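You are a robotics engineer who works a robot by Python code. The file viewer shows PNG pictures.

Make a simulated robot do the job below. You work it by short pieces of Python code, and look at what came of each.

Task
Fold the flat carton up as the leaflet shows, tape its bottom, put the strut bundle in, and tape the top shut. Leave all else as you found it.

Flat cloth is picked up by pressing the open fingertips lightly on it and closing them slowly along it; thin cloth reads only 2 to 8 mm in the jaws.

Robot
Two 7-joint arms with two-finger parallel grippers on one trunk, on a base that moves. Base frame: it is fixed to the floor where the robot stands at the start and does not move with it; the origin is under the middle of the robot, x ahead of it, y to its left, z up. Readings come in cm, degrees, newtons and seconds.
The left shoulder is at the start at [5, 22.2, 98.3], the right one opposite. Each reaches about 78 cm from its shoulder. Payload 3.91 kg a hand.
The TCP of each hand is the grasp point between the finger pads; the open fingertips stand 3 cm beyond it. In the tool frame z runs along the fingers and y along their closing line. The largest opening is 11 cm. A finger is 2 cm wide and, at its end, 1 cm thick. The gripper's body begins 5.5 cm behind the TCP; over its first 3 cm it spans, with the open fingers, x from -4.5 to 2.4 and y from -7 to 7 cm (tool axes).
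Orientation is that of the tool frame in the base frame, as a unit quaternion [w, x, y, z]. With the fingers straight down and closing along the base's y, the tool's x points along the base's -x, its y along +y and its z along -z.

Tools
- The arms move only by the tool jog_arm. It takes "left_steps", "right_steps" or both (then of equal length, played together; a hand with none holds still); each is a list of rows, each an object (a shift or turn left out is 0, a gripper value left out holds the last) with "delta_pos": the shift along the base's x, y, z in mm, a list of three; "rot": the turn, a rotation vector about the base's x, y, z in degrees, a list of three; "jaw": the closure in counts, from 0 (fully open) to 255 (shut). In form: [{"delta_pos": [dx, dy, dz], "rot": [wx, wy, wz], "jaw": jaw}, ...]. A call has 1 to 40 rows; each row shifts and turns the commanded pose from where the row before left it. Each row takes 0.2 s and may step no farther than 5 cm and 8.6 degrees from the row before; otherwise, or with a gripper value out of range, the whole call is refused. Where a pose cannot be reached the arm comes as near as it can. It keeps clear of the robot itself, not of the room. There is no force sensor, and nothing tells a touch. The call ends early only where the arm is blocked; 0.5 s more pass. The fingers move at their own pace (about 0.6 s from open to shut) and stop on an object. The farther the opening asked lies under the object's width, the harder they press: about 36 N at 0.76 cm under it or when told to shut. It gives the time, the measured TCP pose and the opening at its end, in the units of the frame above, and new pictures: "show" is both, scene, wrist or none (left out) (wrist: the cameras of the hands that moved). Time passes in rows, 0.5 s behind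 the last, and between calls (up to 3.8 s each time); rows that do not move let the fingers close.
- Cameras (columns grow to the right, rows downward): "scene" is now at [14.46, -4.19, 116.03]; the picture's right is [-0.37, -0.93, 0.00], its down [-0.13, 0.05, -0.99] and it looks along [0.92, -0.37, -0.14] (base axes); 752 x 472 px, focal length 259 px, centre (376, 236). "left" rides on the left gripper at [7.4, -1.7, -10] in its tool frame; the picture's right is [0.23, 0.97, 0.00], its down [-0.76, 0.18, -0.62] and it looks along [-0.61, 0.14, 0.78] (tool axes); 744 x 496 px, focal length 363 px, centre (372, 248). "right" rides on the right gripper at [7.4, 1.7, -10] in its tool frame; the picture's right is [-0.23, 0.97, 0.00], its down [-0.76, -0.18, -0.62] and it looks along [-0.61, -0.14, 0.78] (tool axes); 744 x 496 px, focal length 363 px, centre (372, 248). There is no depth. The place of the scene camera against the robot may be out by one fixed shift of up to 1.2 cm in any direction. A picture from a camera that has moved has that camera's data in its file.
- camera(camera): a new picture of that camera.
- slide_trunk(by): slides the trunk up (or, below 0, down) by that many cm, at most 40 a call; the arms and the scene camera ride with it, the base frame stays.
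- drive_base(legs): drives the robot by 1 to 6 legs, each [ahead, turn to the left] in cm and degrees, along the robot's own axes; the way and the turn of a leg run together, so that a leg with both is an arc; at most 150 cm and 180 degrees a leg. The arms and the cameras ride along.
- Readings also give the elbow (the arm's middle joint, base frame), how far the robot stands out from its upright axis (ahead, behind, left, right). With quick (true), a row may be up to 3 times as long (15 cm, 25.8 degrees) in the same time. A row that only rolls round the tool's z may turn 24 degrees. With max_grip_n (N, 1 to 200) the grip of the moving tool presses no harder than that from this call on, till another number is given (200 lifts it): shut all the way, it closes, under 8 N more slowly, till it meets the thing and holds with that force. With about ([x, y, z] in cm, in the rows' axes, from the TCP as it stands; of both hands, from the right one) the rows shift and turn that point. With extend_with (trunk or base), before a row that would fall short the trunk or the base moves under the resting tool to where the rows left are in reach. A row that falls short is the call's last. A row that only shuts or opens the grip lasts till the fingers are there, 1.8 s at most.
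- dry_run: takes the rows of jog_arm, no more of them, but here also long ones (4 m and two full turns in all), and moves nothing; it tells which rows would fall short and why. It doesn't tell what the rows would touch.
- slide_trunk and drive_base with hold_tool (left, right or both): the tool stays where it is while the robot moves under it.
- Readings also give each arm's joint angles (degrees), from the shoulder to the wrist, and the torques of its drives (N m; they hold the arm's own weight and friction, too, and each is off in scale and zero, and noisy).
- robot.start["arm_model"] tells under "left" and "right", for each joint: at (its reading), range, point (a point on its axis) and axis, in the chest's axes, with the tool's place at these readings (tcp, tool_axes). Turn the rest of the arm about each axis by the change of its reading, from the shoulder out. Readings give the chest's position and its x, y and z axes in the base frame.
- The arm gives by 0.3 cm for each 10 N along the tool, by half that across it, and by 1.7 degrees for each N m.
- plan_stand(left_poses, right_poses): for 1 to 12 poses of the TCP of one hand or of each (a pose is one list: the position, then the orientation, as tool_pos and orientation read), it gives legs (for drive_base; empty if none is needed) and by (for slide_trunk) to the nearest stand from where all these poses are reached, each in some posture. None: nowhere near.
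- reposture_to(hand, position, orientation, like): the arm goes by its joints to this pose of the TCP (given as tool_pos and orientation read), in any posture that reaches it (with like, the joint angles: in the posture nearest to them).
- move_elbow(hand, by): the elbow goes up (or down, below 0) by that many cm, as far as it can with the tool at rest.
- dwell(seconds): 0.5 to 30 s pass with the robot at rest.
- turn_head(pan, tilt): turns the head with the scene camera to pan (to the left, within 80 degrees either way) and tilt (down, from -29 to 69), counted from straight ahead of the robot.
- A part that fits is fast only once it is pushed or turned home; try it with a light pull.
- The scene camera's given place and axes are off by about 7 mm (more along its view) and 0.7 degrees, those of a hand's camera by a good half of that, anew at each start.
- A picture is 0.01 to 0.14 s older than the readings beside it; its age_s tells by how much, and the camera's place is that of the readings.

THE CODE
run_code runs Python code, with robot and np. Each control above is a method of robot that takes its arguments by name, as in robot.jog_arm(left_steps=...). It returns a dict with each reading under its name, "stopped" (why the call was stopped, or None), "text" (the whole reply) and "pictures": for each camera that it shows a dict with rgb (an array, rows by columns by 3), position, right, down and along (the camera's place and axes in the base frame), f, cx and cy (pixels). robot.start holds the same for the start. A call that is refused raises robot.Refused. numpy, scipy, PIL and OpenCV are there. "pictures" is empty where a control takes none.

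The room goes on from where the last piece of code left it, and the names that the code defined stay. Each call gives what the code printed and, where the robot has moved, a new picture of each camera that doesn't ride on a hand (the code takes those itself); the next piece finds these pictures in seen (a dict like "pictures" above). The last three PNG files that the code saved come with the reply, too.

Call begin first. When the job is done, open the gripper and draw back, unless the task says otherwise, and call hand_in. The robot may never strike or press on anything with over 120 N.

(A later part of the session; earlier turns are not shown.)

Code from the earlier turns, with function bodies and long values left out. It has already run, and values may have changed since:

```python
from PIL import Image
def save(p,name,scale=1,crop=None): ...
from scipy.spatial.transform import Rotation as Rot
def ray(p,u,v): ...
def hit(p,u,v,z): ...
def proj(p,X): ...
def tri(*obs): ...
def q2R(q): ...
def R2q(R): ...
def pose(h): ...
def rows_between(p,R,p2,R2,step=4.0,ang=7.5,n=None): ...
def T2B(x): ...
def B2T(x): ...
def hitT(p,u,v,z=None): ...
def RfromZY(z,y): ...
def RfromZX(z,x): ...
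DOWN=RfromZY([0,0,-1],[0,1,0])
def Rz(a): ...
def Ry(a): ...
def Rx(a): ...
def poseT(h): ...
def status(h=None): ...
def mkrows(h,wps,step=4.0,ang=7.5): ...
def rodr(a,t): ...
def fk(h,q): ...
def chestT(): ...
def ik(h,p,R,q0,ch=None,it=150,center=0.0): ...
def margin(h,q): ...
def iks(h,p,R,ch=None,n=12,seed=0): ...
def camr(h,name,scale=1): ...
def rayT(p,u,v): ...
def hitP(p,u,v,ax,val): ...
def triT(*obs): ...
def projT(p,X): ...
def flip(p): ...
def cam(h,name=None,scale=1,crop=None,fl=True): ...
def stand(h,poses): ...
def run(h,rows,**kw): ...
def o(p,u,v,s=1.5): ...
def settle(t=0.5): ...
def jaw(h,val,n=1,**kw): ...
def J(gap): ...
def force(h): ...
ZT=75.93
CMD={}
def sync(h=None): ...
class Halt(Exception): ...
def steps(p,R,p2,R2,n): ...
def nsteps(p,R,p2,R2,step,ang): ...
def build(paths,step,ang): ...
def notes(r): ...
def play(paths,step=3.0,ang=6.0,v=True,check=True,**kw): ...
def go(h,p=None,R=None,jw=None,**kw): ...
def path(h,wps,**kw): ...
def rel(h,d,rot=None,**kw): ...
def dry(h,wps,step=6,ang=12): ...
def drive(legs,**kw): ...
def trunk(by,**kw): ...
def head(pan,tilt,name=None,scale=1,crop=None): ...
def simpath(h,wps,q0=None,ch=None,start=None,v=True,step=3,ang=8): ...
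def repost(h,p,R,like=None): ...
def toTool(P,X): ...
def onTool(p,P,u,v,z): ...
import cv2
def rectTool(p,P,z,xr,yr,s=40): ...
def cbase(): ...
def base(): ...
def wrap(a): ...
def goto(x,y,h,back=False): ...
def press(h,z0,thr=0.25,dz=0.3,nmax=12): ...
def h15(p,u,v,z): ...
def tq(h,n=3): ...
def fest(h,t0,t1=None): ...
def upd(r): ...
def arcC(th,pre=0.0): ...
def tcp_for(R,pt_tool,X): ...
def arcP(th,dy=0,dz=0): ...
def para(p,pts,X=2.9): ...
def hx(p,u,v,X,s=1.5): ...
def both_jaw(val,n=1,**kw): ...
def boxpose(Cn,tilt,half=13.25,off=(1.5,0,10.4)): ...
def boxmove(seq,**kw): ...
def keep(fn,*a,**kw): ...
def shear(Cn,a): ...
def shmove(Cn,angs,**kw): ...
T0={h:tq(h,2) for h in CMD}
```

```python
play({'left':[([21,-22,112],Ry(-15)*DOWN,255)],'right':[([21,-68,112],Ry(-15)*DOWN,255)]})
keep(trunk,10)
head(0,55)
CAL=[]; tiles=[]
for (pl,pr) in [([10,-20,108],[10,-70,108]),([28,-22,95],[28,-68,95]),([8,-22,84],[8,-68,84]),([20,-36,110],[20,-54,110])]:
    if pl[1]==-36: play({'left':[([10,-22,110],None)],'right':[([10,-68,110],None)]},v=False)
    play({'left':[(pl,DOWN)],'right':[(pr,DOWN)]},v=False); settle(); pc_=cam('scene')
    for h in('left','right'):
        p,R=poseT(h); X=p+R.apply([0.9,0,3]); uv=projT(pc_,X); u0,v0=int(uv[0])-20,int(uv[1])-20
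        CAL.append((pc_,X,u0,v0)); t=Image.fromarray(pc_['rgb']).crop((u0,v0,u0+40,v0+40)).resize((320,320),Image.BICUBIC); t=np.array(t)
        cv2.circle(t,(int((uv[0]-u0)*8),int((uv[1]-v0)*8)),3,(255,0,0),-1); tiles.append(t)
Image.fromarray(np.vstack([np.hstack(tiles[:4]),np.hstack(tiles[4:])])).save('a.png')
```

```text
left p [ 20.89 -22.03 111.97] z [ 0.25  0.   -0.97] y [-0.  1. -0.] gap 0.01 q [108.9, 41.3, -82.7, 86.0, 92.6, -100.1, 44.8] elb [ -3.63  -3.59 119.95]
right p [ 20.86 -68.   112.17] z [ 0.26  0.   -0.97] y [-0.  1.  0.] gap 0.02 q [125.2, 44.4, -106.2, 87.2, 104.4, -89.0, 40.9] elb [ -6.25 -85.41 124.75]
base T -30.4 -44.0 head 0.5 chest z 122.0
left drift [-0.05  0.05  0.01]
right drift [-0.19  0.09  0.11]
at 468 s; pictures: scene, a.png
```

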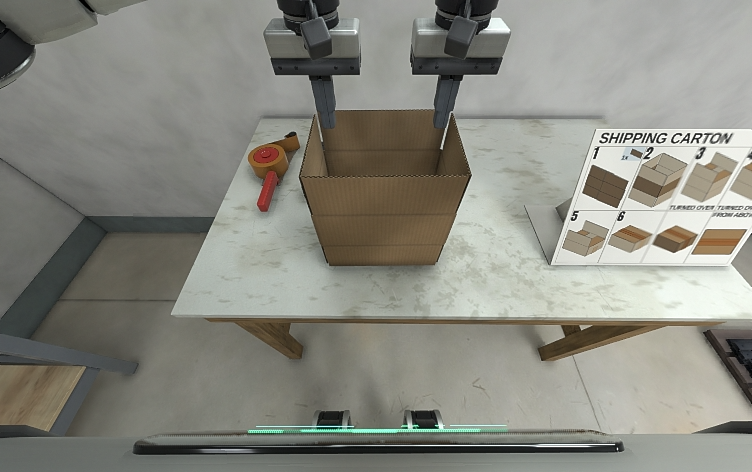

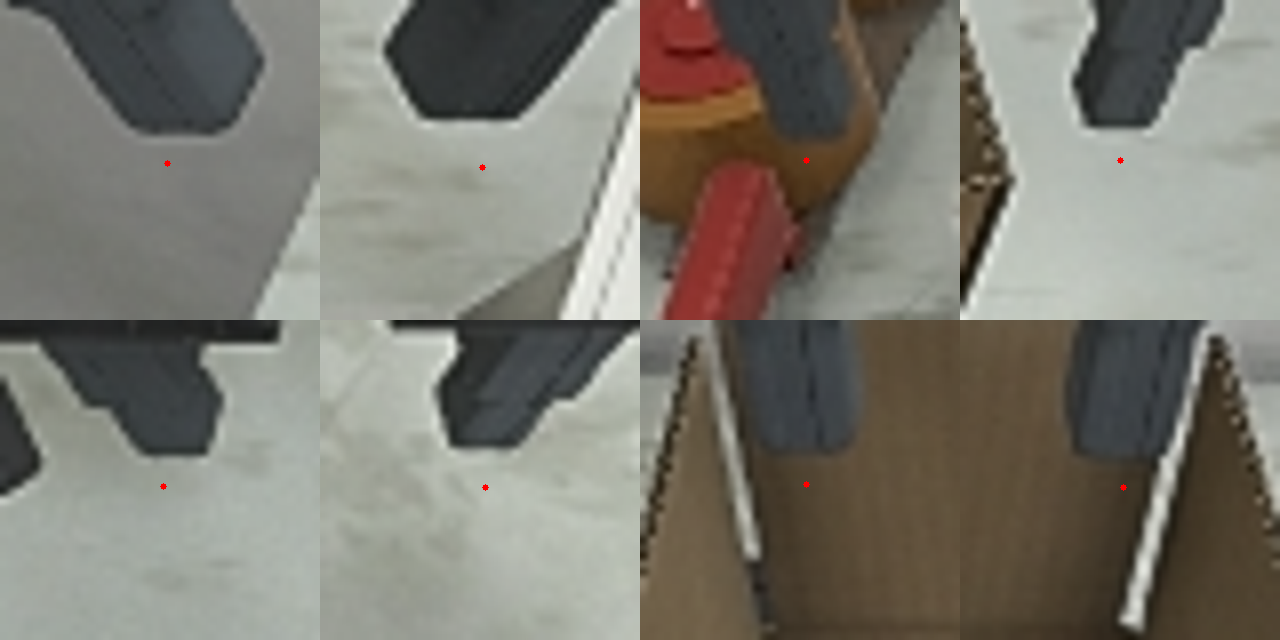

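```python
from scipy.optimize import least_squares
OBS=[(177,134),(148,119),(172,139),(157,128),(175,135),(163,127),(172,134),(157,139)]
def corr(p,x):
    q=dict(p); M=np.array([p['right'],p['down'],p['along']],float).T
    U,_,Vt=np.linalg.svd(M); M=U@Vt
    M2=M@Rot.from_rotvec(x[3:],degrees=True).as_matrix()
    q['position']=np.array(p['position'])+M@x[:3]; q['right'],q['down'],q['along']=M2.T; return q
def res(x):
    r=[projT(corr(p,x),X)-[u0+ob[0]/8,v0+ob[1]/8] for (p,X,u0,v0),ob in zip(CAL,OBS)]
    return np.r_[np.ravel(r)/0.5,x[:3]/1.0,x[3:]/0.7]
sol=least_squares(res,np.zeros(6)); XS=sol.x; print(XS,np.round(sol.fun[:16]*0.5,1))
_cam0=cam
def cam(h,name=None,scale=1,crop=None,fl=True):
    p=_cam0(h,name,scale,crop,fl)
    return corr(p,XS) if h=='scene' else p
play({'left':[([16,-18,112],Ry(-10)*DOWN)],'right':[([16,-72,112],Ry(-10)*DOWN)]},v=False); settle()
s7=cam('scene','a',5,(280,90,500,280))
```

```text
[-0.02  0.56 -0.42 -0.29 -0.04  0.32] [ 0.6 -0.   0.1  0.3 -0.2 -0.2 -0.3  0.1 -0.   0.3 -0.   0.3 -0.5  0.1
  0.  -0.7]
at 470 s; pictures: scene, a.png
```

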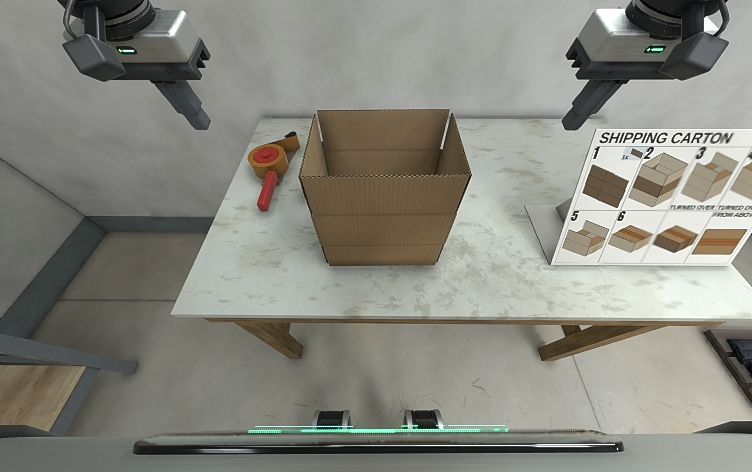

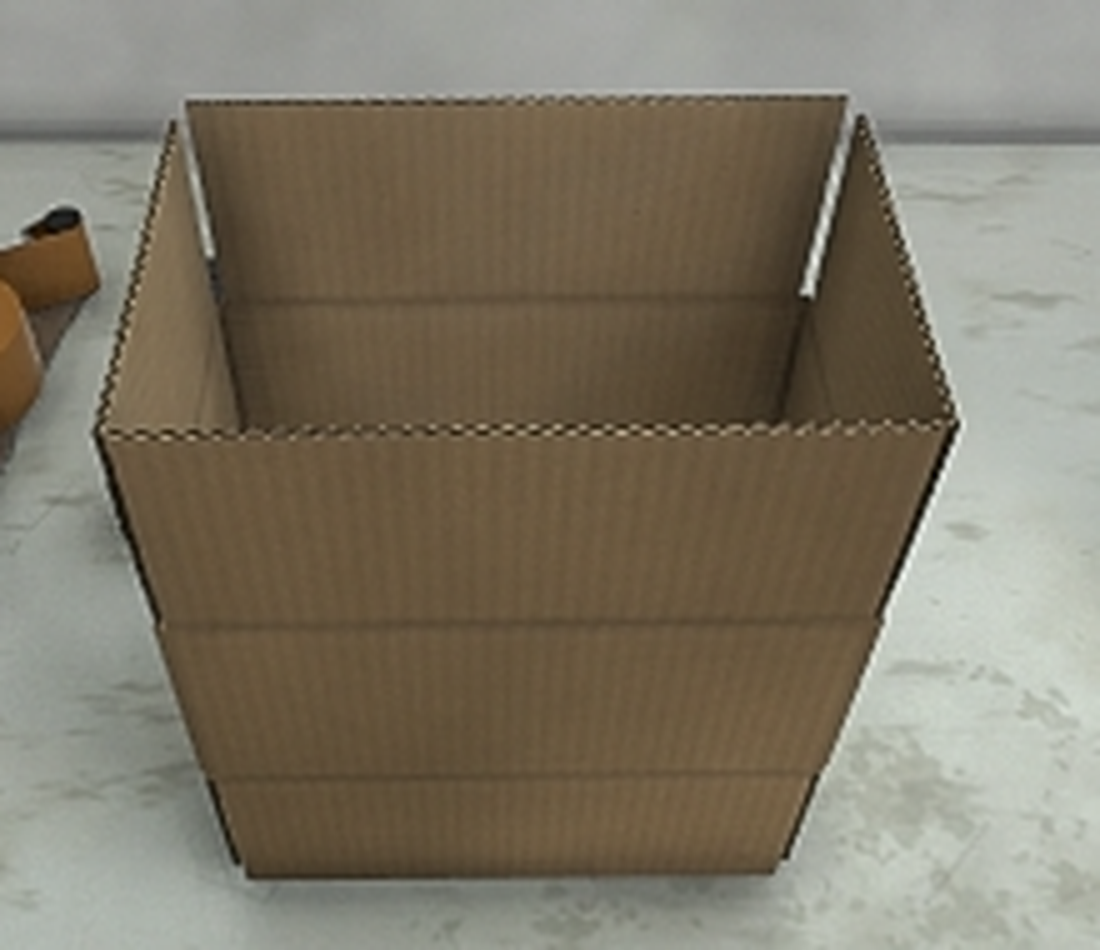

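```python
def cz(p,uv,z,off,s): return hitT(p,off[0]+uv[0]/s,off[1]+uv[1]/s,z)
def cx_(p,uv,X,off,s): return hitP(p,off[0]+uv[0]/s,off[1]+uv[1]/s,0,X)
off=(280,90)
b1_=cz(s7,(247,879),ZT,off,5); b2_=cz(s7,(773,875),ZT,off,5); print(b1_,b2_)
Xn=(b1_[0]+b2_[0])/2
for uv in [(206,777),(818,774),(161,626),(882,620),(106,437),(948,429)]: print(cx_(s7,uv,Xn,off,5))
for uv in [(186,102),(848,97),(106,435),(948,427)]: print('top',cz(s7,uv,104.2,off,5))
for uv in [(174,121),(862,117),(99,430),(956,422)]: print('short',cz(s7,uv,103.8,off,5))
```

```text
[ 10.86 -32.43  75.93] [ 11.1  -57.8   75.93]
[ 10.98 -32.02  84.86]
[ 10.98 -58.02  85.11]
[ 10.98 -32.2   94.99]
[ 10.98 -58.17  95.32]
[ 10.98 -32.39 104.05]
[ 10.98 -57.89 104.33]
top [ 29.38 -32.42 104.2 ]
top [ 29.63 -57.87 104.2 ]
top [ 10.9  -32.44 104.2 ]
top [ 11.21 -57.98 104.2 ]
short [ 28.76 -31.97 103.8 ]
short [ 28.93 -58.39 103.8 ]
short [ 11.56 -32.02 103.8 ]
short [ 11.88 -58.48 103.8 ]
at 470 s; pictures: none, as the robot has not moved
```

```python
BOX={'c':np.array([20.27,-45.2]),'yaw':0.65}
def B_(v,box=None):
    b=box or BOX; return Rz(b['yaw']).apply(np.array(v,float))+[b['c'][0],b['c'][1],0]
def shortpose(side,phi,zh,r=7.0,lean=30,extra=0.0):
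    s=1 if side=='left' else -1; f=np.radians(phi)
    R=Rz(-90*s)*Ry(-lean)*DOWN
    t=np.array([0,-s*np.sin(f),np.cos(f)]); n=np.array([0,s*np.cos(f),np.sin(f)])
    tip=np.array([0,s*13.0,zh])+r*t+n*(0.35+extra+0.95*abs(R.apply([1,0,0])@n))
    return B_(tip-R.apply([0,0,3])),Rz(BOX['yaw'])*R
ZH=94.75
pl,RL=shortpose('left',0,ZH,extra=2); pr,RR=shortpose('right',0,ZH,extra=2)
play({'left':[(pl+[0,2,5],RL,J(4.5)),(pl,RL)],'right':[(pr+[0,-2,5],RR,J(4.5)),(pr,RR)]}); settle()
def shortfold(angs,zh,**kw):
    return play({h:[shortpose(h,a,zh) for a in angs] for h in('left','right')},**kw)
shortfold([0,10,20,30,40,50,60],ZH,step=0.7); settle()
s8=cam('scene','a',4,(250,60,530,280))
```

```text
left p [ 20.06 -27.71 104.23] z [ 0.   -0.5  -0.86] y [ 1.    0.01 -0.  ] gap 4.49 q [81.4, 45.6, -80.3, 85.4, 107.6, -74.2, -53.2] elb [ -3.82  -1.83 119.35]
right p [ 20.4  -63.02 104.46] z [-0.01  0.5  -0.87] y [-1.   -0.01  0.  ] gap 4.44 q [93.2, 49.1, -97.7, 84.0, 118.9, -69.1, -61.5] elb [ -4.27 -87.32 123.64]
left p [ 20.08 -36.49 101.17] z [ 0.   -0.5  -0.86] y [ 1.    0.01 -0.  ] gap 4.49 q [78.0, 33.8, -82.1, 83.6, 100.8, -67.7, -45.0] elb [ -0.46  -6.77 118.01]
right p [ 20.38 -54.13 101.29] z [-0.    0.5  -0.87] y [-1.   -0.01 -0.  ] gap 4.44 q [88.8, 38.1, -98.2, 84.2, 113.3, -60.6, -51.8] elb [ -0.53 -82.86 122.12]
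at 479 s; pictures: scene, a.png
```

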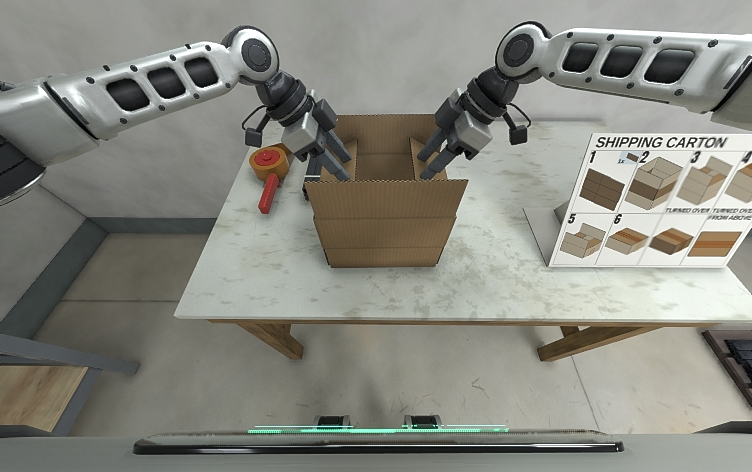

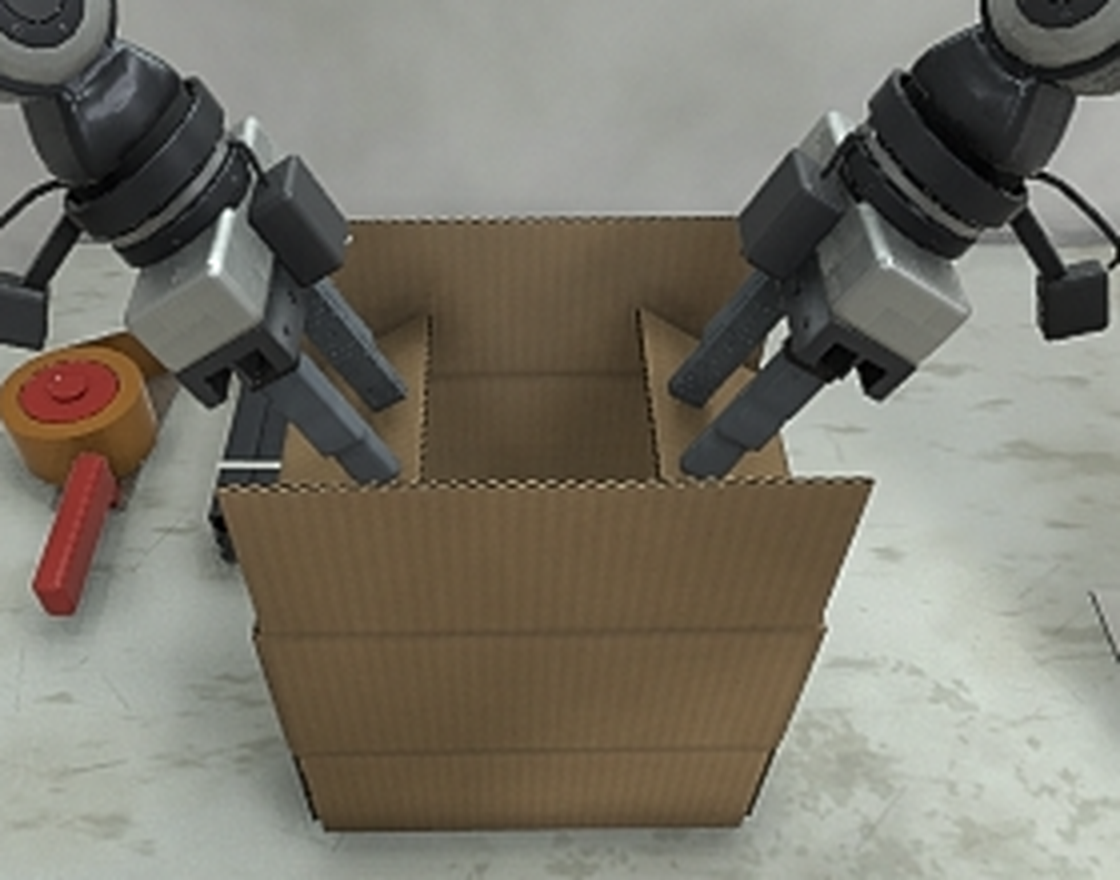

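```python
shortfold([70,80,90,100,106,112],ZH,step=0.7); settle()
q1=cam('left','b',1.5)
shortfold([100,90,80,70,60],ZH,step=1.0,v=False); settle()
q2=cam('left','c',1.5); q3=cam('right')
s8=cam('scene','a',4,(250,60,530,280))
```

```text
left p [ 20.01 -37.82  95.84] z [ 0.   -0.5  -0.86] y [ 1.    0.01 -0.  ] gap 4.49 q [72.3, 30.9, -83.3, 80.3, 97.4, -63.0, -47.3] elb [  0.04  -8.01 115.16]
right p [ 20.42 -52.84  95.95] z [-0.01  0.5  -0.86] y [-1.   -0.01  0.  ] gap 4.44 q [82.4, 35.1, -98.6, 80.9, 110.4, -56.0, -53.6] elb [  0.33 -81.36 119.73]
at 485 s; pictures: scene, b.png, c.png, a.png
```

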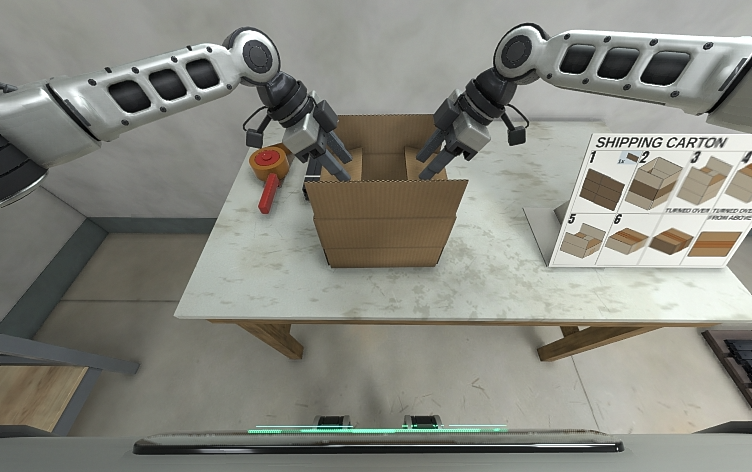

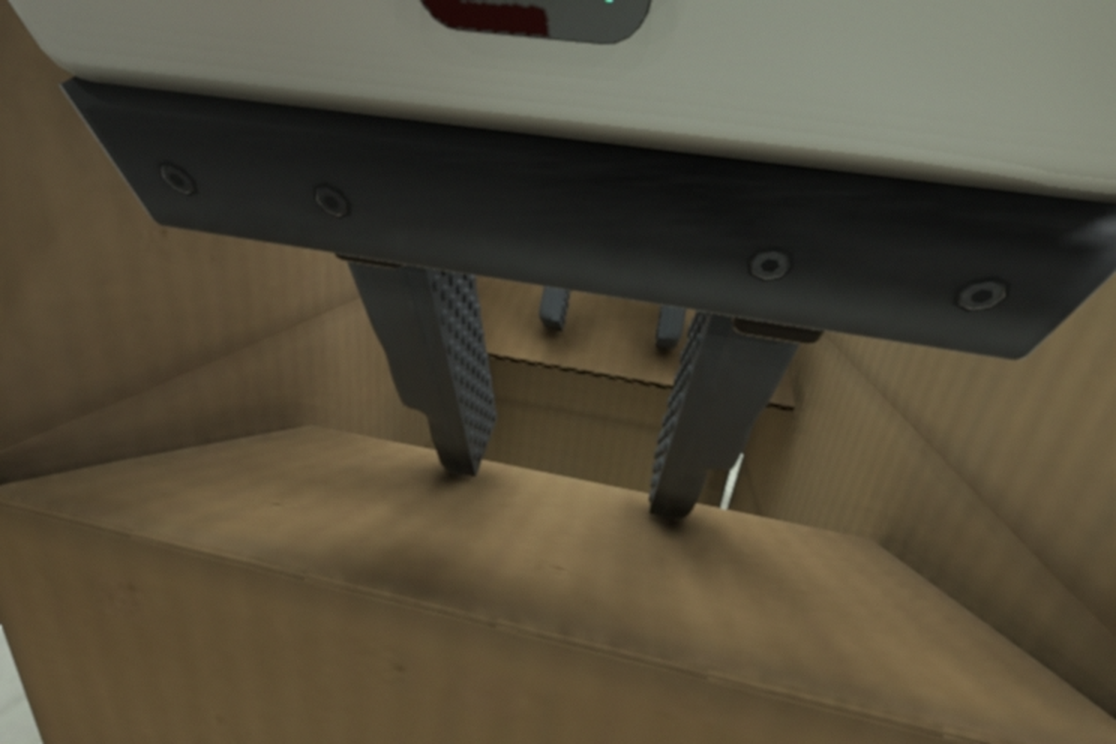

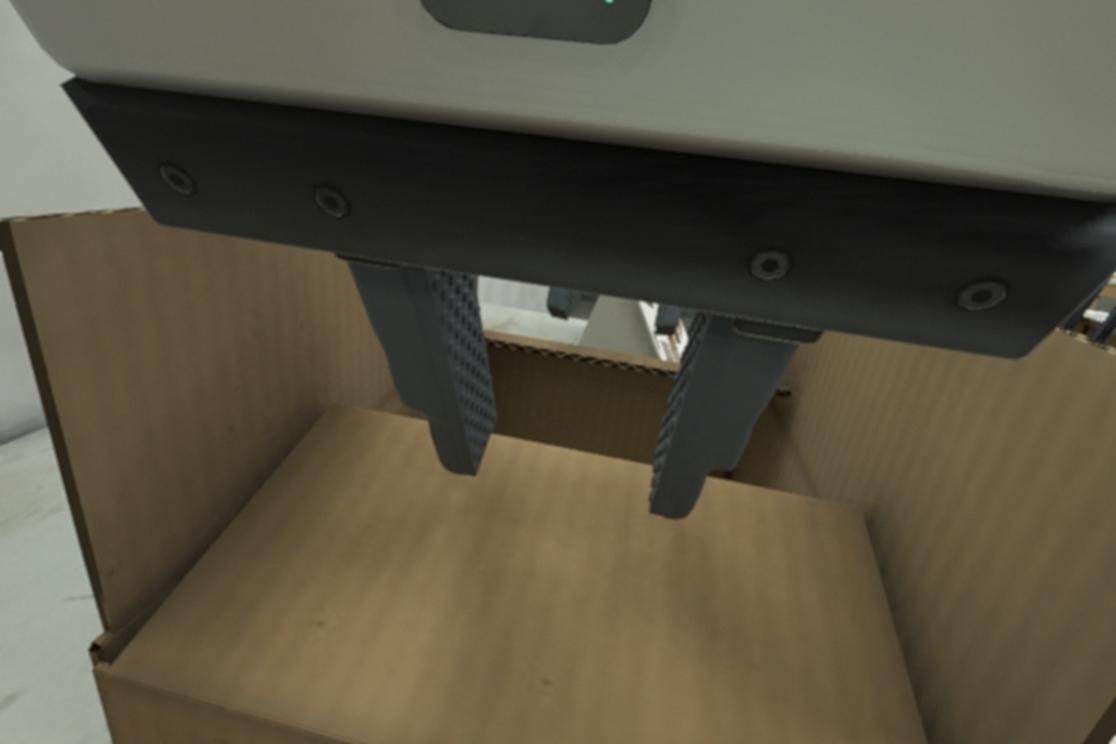

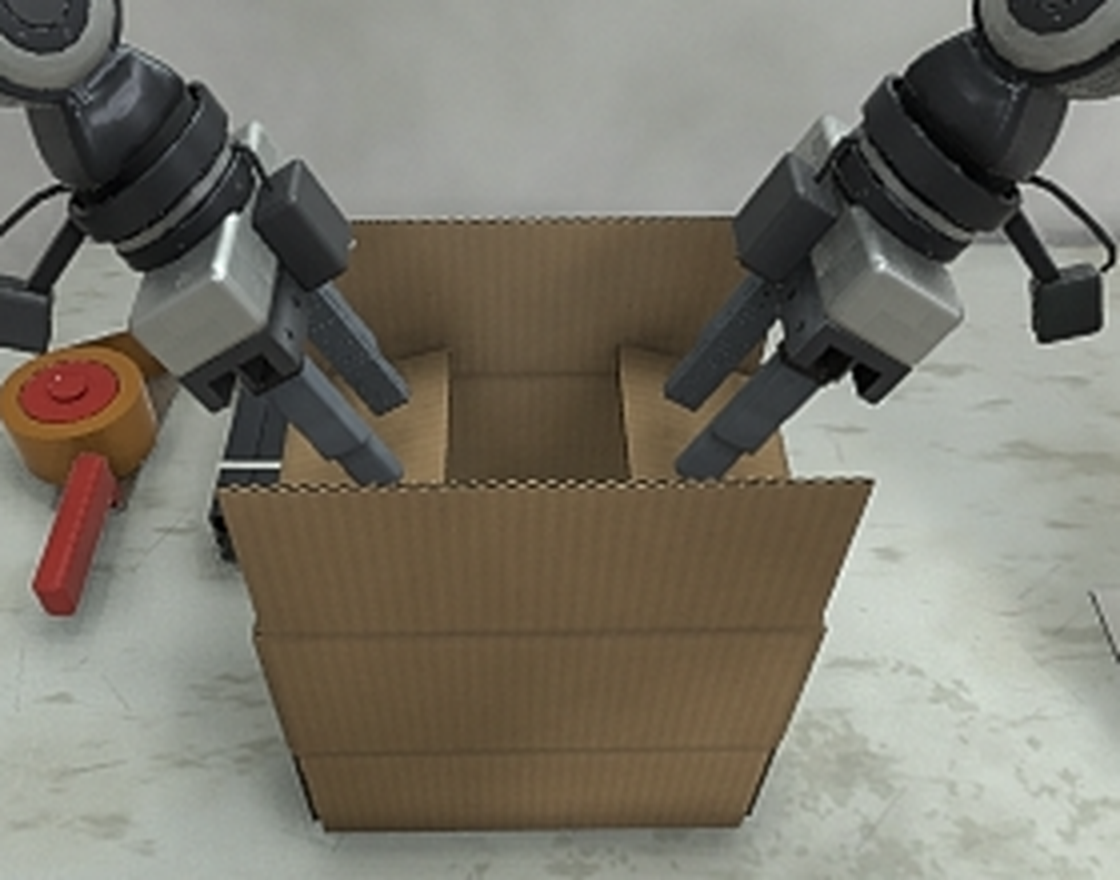

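```python
off=(250,60)
def toBox(X,box=None):
    b=box or BOX; return Rz(-b['yaw']).apply(np.array(X)-[b['c'][0],b['c'][1],0])
for uv in [(448,349),(619,345)]:
    X=toBox(cx_(s8,uv,28.85,off,4)); print(X,np.degrees(np.arctan2(13-abs(X[1]),X[2]-ZH-0.3)))
for p,uv in [(q2,(328,405)),(q1,(305,425))]:
    X=toBox(hx(p,*uv,28.8)); print(X,np.degrees(np.arctan2(13-abs(X[1]),X[2]-ZH-0.3)))
X=toBox(hx(q2,863,505,11.55)); print(X)
X=toBox(hx(q2,112,662,28.8)); print(X)
```

```text
[ 8.63  4.43 97.25] 75.57594177324268
[ 8.53 -4.78 97.49] 73.46893999131035
[ 8.58  4.01 96.84] 78.77005900436464
[ 8.58  4.13 91.42] 112.23018577358202
[-8.65  5.85 98.14]
[ 8.67 12.67 94.11]
at 485 s; pictures: none, as the robot has not moved
```

```python
shortfold([70,80,90,100,106,112],ZH,step=0.8,v=False); settle(25)
shortfold([100,90,80,70,60],ZH,step=1.0,v=False); settle()
q4=cam('left','c',1.5)
s8=cam('scene','a',4,(250,60,530,280))
```

```text
at 515 s; pictures: scene, c.png, a.png
```

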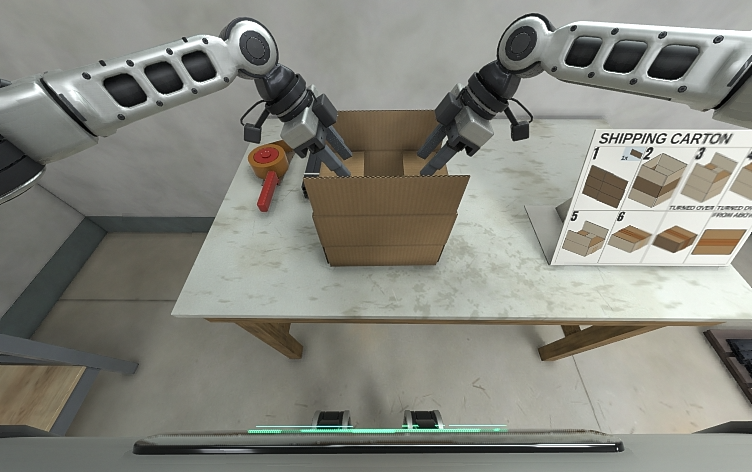

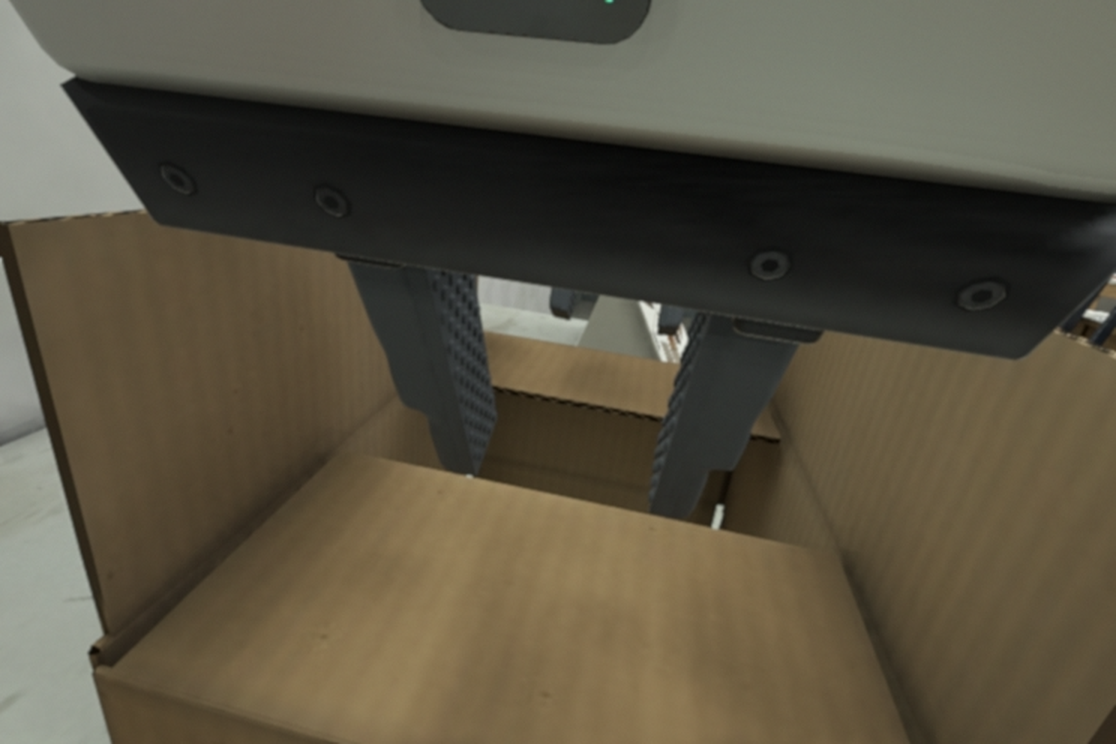

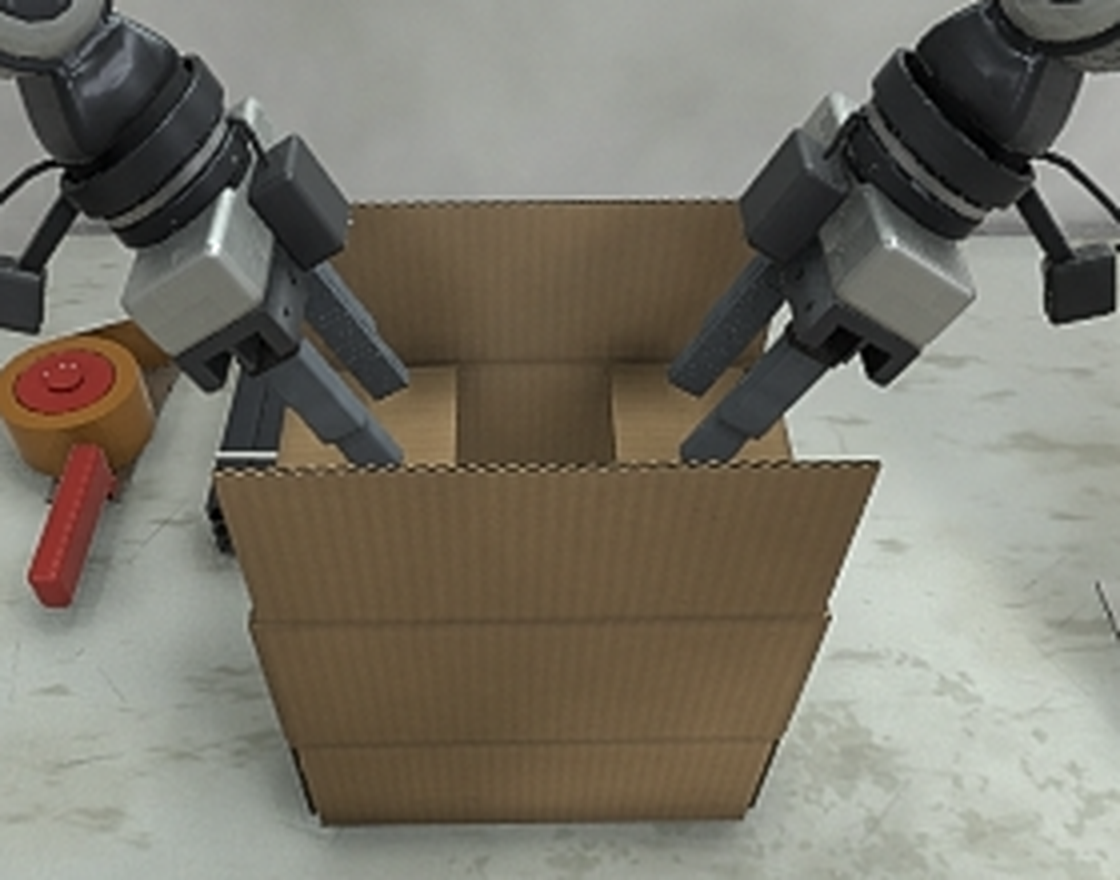

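```python
def flapang(X,zh): X=toBox(X); return X,round(np.degrees(np.arctan2(13-abs(X[1]),X[2]-zh-0.3)),1)
print([flapang(cx_(s8,uv,28.85,off,4),ZH) for uv in [(456,366),(612,367)]],flapang(hx(q4,346,453,28.8),ZH))
settle(15)
q5=cam('left','c',1.5)
play({'left':[([20,-28,112],None)],'right':[([20,-62,112],None)]},v=False); settle()
s9=cam('scene','a',4,(250,60,530,280))
```

```text
[(array([ 8.63,  4.05, 95.28]), np.float64(88.5)), (array([ 8.53, -4.52, 95.2 ]), np.float64(89.0))] (array([ 8.56,  2.99, 94.36]), np.float64(93.9))
at 532 s; pictures: scene, c.png, a.png
```

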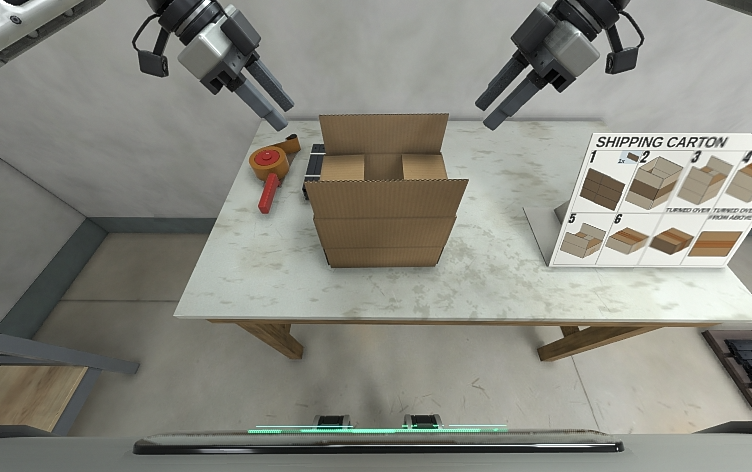

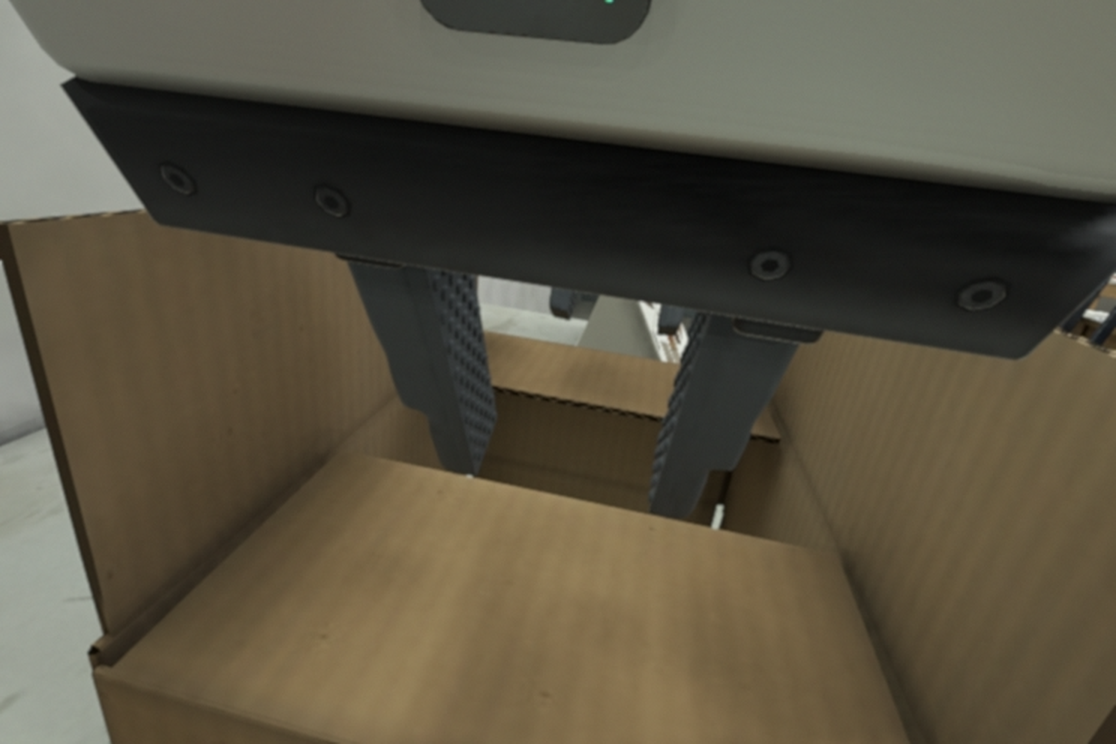

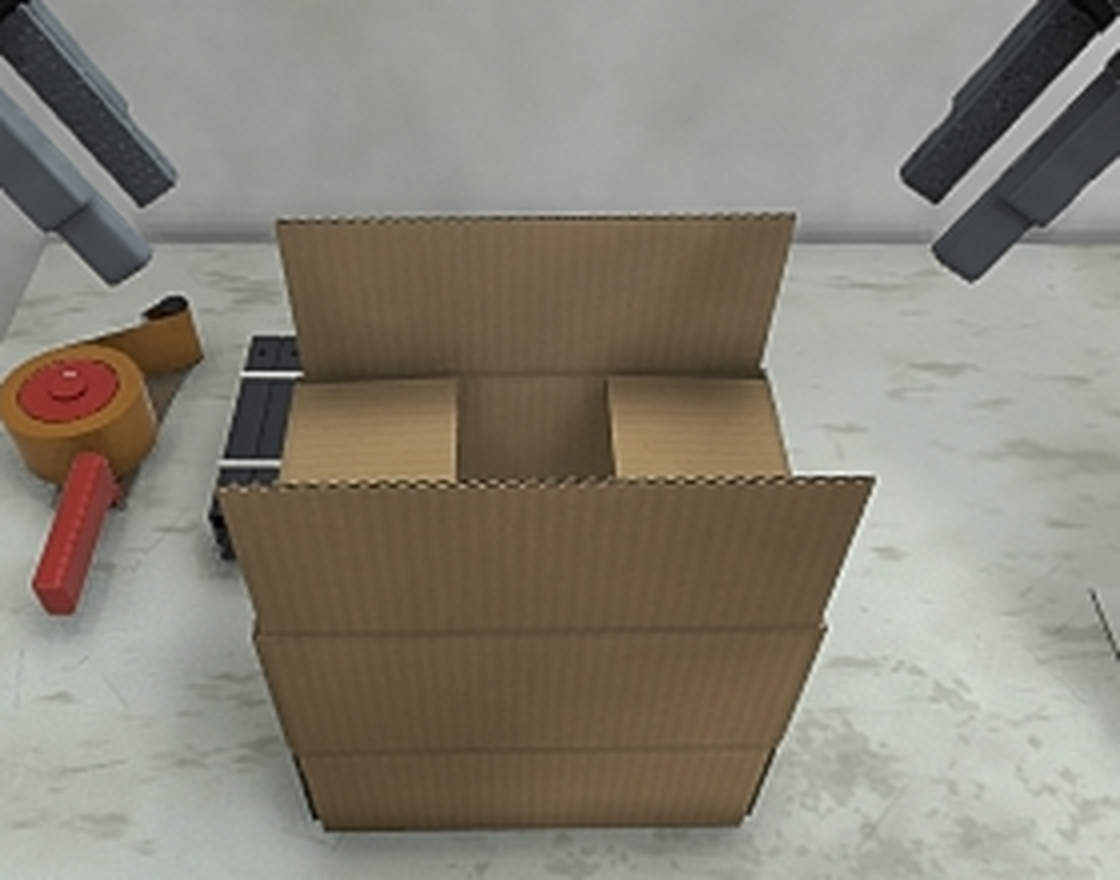

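```python
drive([[6,0]])
ZL=95.15
def longpose(h,phi,zh,r=6.5,lean=45,extra=0.0,dy=0.0):
    s=1 if h=='left' else -1; f=np.radians(phi)      # left hand: far flap (+x); right hand: near flap
    R=Rz(-90*s)*Ry(-lean)*DOWN
    t=np.array([-s*np.sin(f),0,np.cos(f)]); n=np.array([s*np.cos(f),0,np.sin(f)])
    sup=0.95*abs(R.apply([1,0,0])@n)+1.0*abs(R.apply([0,1,0])@n)
    tip=np.array([s*9.0,dy*s,zh])+r*t+n*(0.35+extra+sup)
    return B_(tip-R.apply([0,0,3])),Rz(BOX['yaw'])*R
def longfold(angs,zh,r=6.5,**kw):
    return play({h:[longpose(h,a,zh,r) for a in angs] for h in('left','right')},**kw)
pl,RL=longpose('left',0,ZL,extra=1.5); pr,RR=longpose('right',0,ZL,extra=1.5)
play({'left':[(pl+[0,4,8],RL,255),(pl,RL)],'right':[(pr+[0,-4,8],RR,255),(pr,RR)]},step=2.5); settle()
head(0,60)
s9=cam('scene','a',3,(200,30,560,300))
```

```text
base T -24.4 -44.1 head 0.5 chest z 122.9
left p [ 32.08 -42.8  103.75] z [ 0.01 -0.71 -0.71] y [1.   0.01 0.  ] gap 0.0 q [75.1, 20.3, -72.3, 62.2, 108.4, -66.7, -57.3] elb [  8.17 -12.82 115.89]
right p [  8.24 -47.48 103.66] z [-0.01  0.71 -0.7 ] y [-1.   -0.01 -0.  ] gap 0.01 q [84.3, 52.9, -95.9, 129.8, 94.4, -40.6, -19.7] elb [  0.6  -88.62 120.25]
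at 539 s; pictures: scene, a.png
```

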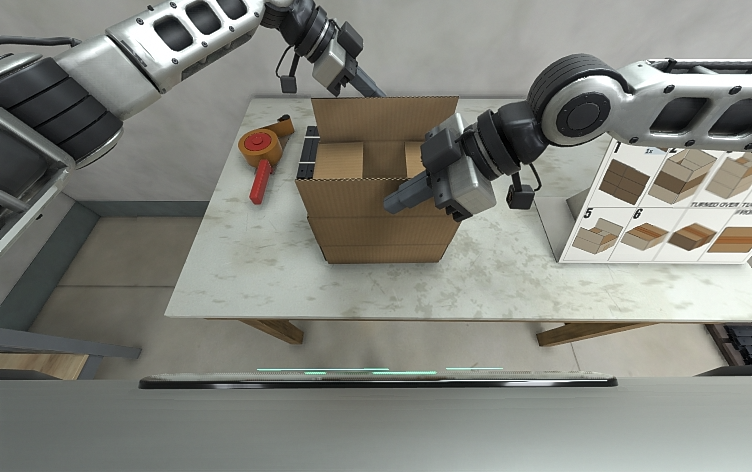

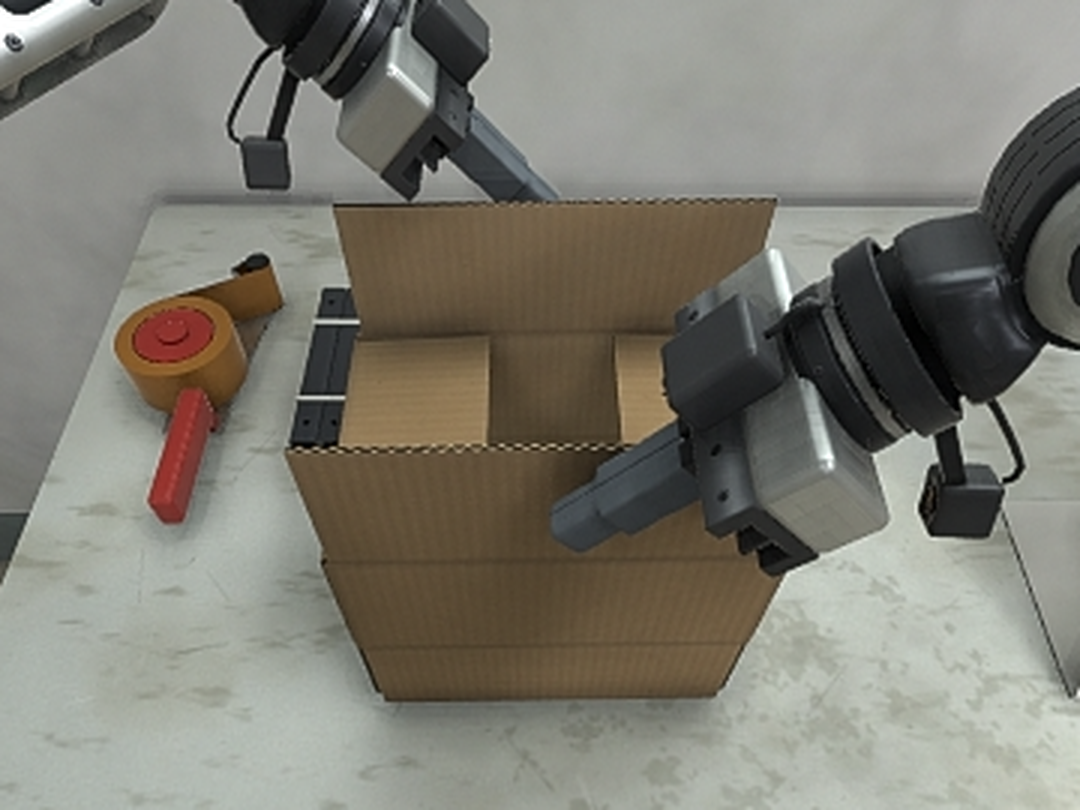

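```python
longfold([0,8,16,24,32,40,48],ZL,step=0.6); settle()
s9=cam('scene','a',3,(200,30,560,300))
```

```text
left p [ 25.79 -42.9  102.81] z [ 0.03 -0.71 -0.71] y [1.   0.02 0.01] gap 0.0 q [72.4, 30.5, -74.9, 85.3, 103.4, -59.2, -44.4] elb [  5.98  -8.25 114.38]
right p [ 14.66 -47.48 102.7 ] z [-0.02  0.71 -0.71] y [-1.   -0.02  0.01] gap 0.01 q [84.2, 47.5, -94.8, 114.4, 107.1, -43.6, -34.8] elb [  2.39 -86.8  119.82]
at 543 s; pictures: scene, a.png
```

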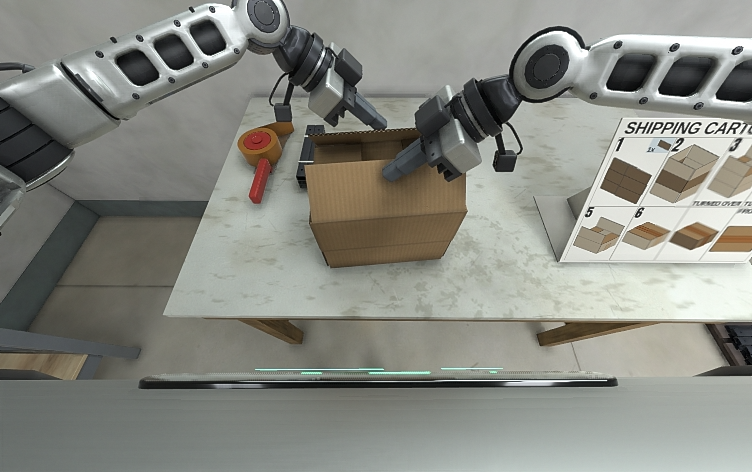

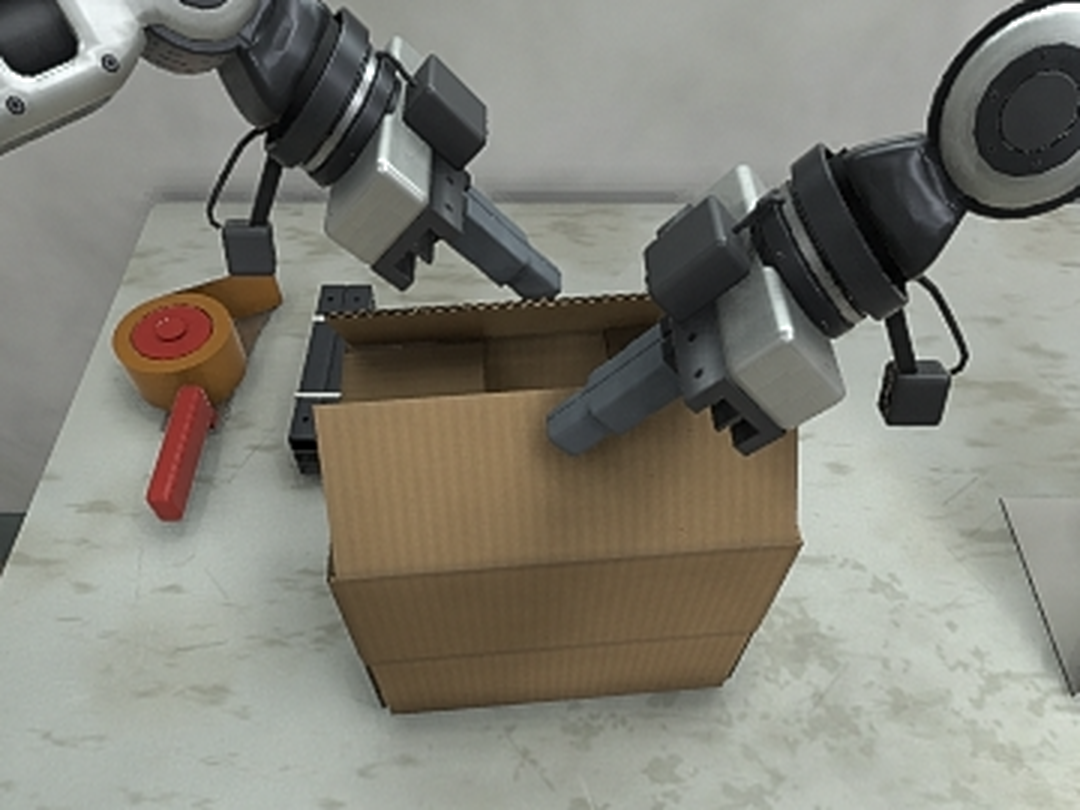

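```python
off=(200,30)
def boxfrom(p,uvL,uvR,z,off,s,halfw=9.3):
    a=cz(p,uvL,z,off,s); b=cz(p,uvR,z,off,s); yaw=np.degrees(np.arctan2(-(a-b)[0],(a-b)[1])); c=(a+b)/2+Rz(yaw).apply([halfw,0,0])
    print(a,b,np.linalg.norm(a-b),'yaw',yaw,'c',c); return {'c':c[:2],'yaw':yaw}
boxfrom(s9,(392,713),(724,686),ZT,off,3)
BOX=boxfrom(s9,(331,580),(802,544),ZL,off,3)
T0={h:tq(h,2) for h in CMD}
for a in (56,64,72,80,86,90):
    longfold([a],ZL,step=0.5,v=False); settle(); print(a,poseT('left')[0]-CMD['left'][0],poseT('right')[0]-CMD['right'][0],fest('left',T0['left']),fest('right',T0['right']))
s9=cam('scene','a',3,(200,30,560,300)); q1=cam('left','b',1.5); q2=cam('right','c',1.5)
```

```text
[  9.63 -33.35  75.93] [ 11.9  -58.81  75.93] 25.56265870232179 yaw 5.0961219949479135 c [ 20.02 -45.25  75.93]
[  9.35 -33.05  95.15] [ 11.73 -58.98  95.15] 26.04513127866956 yaw 5.242147543141552 c [ 19.8  -45.17  95.15]
56 [0.24 0.08 0.09] [-0.23 -0.21  0.12] [-2.3   0.05  2.82] [1.09 1.45 0.33]
64 [0.22 0.14 0.2 ] [-0.28 -0.04  0.26] [-1.94  0.86  3.66] [1.65 0.81 0.22]
72 [0.22 0.18 0.26] [-0.24 -0.2   0.34] [-2.63  0.55  5.09] [2.69 2.27 0.8 ]
80 [0.24 0.11 0.17] [-0.1  -0.11  0.19] [-4.27  2.    6.07] [3.96 0.58 1.39]
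86 [0.17 0.07 0.25] [-0.13 -0.07  0.33] [-6.44  1.3   7.2 ] [5.13 2.85 0.88]
90 [-0.02  0.08  0.11] [-0.18 -0.08  0.37] [-6.03  1.6   7.69] [6.08 3.24 0.98]
at 553 s; pictures: scene, a.png, b.png, c.png
```

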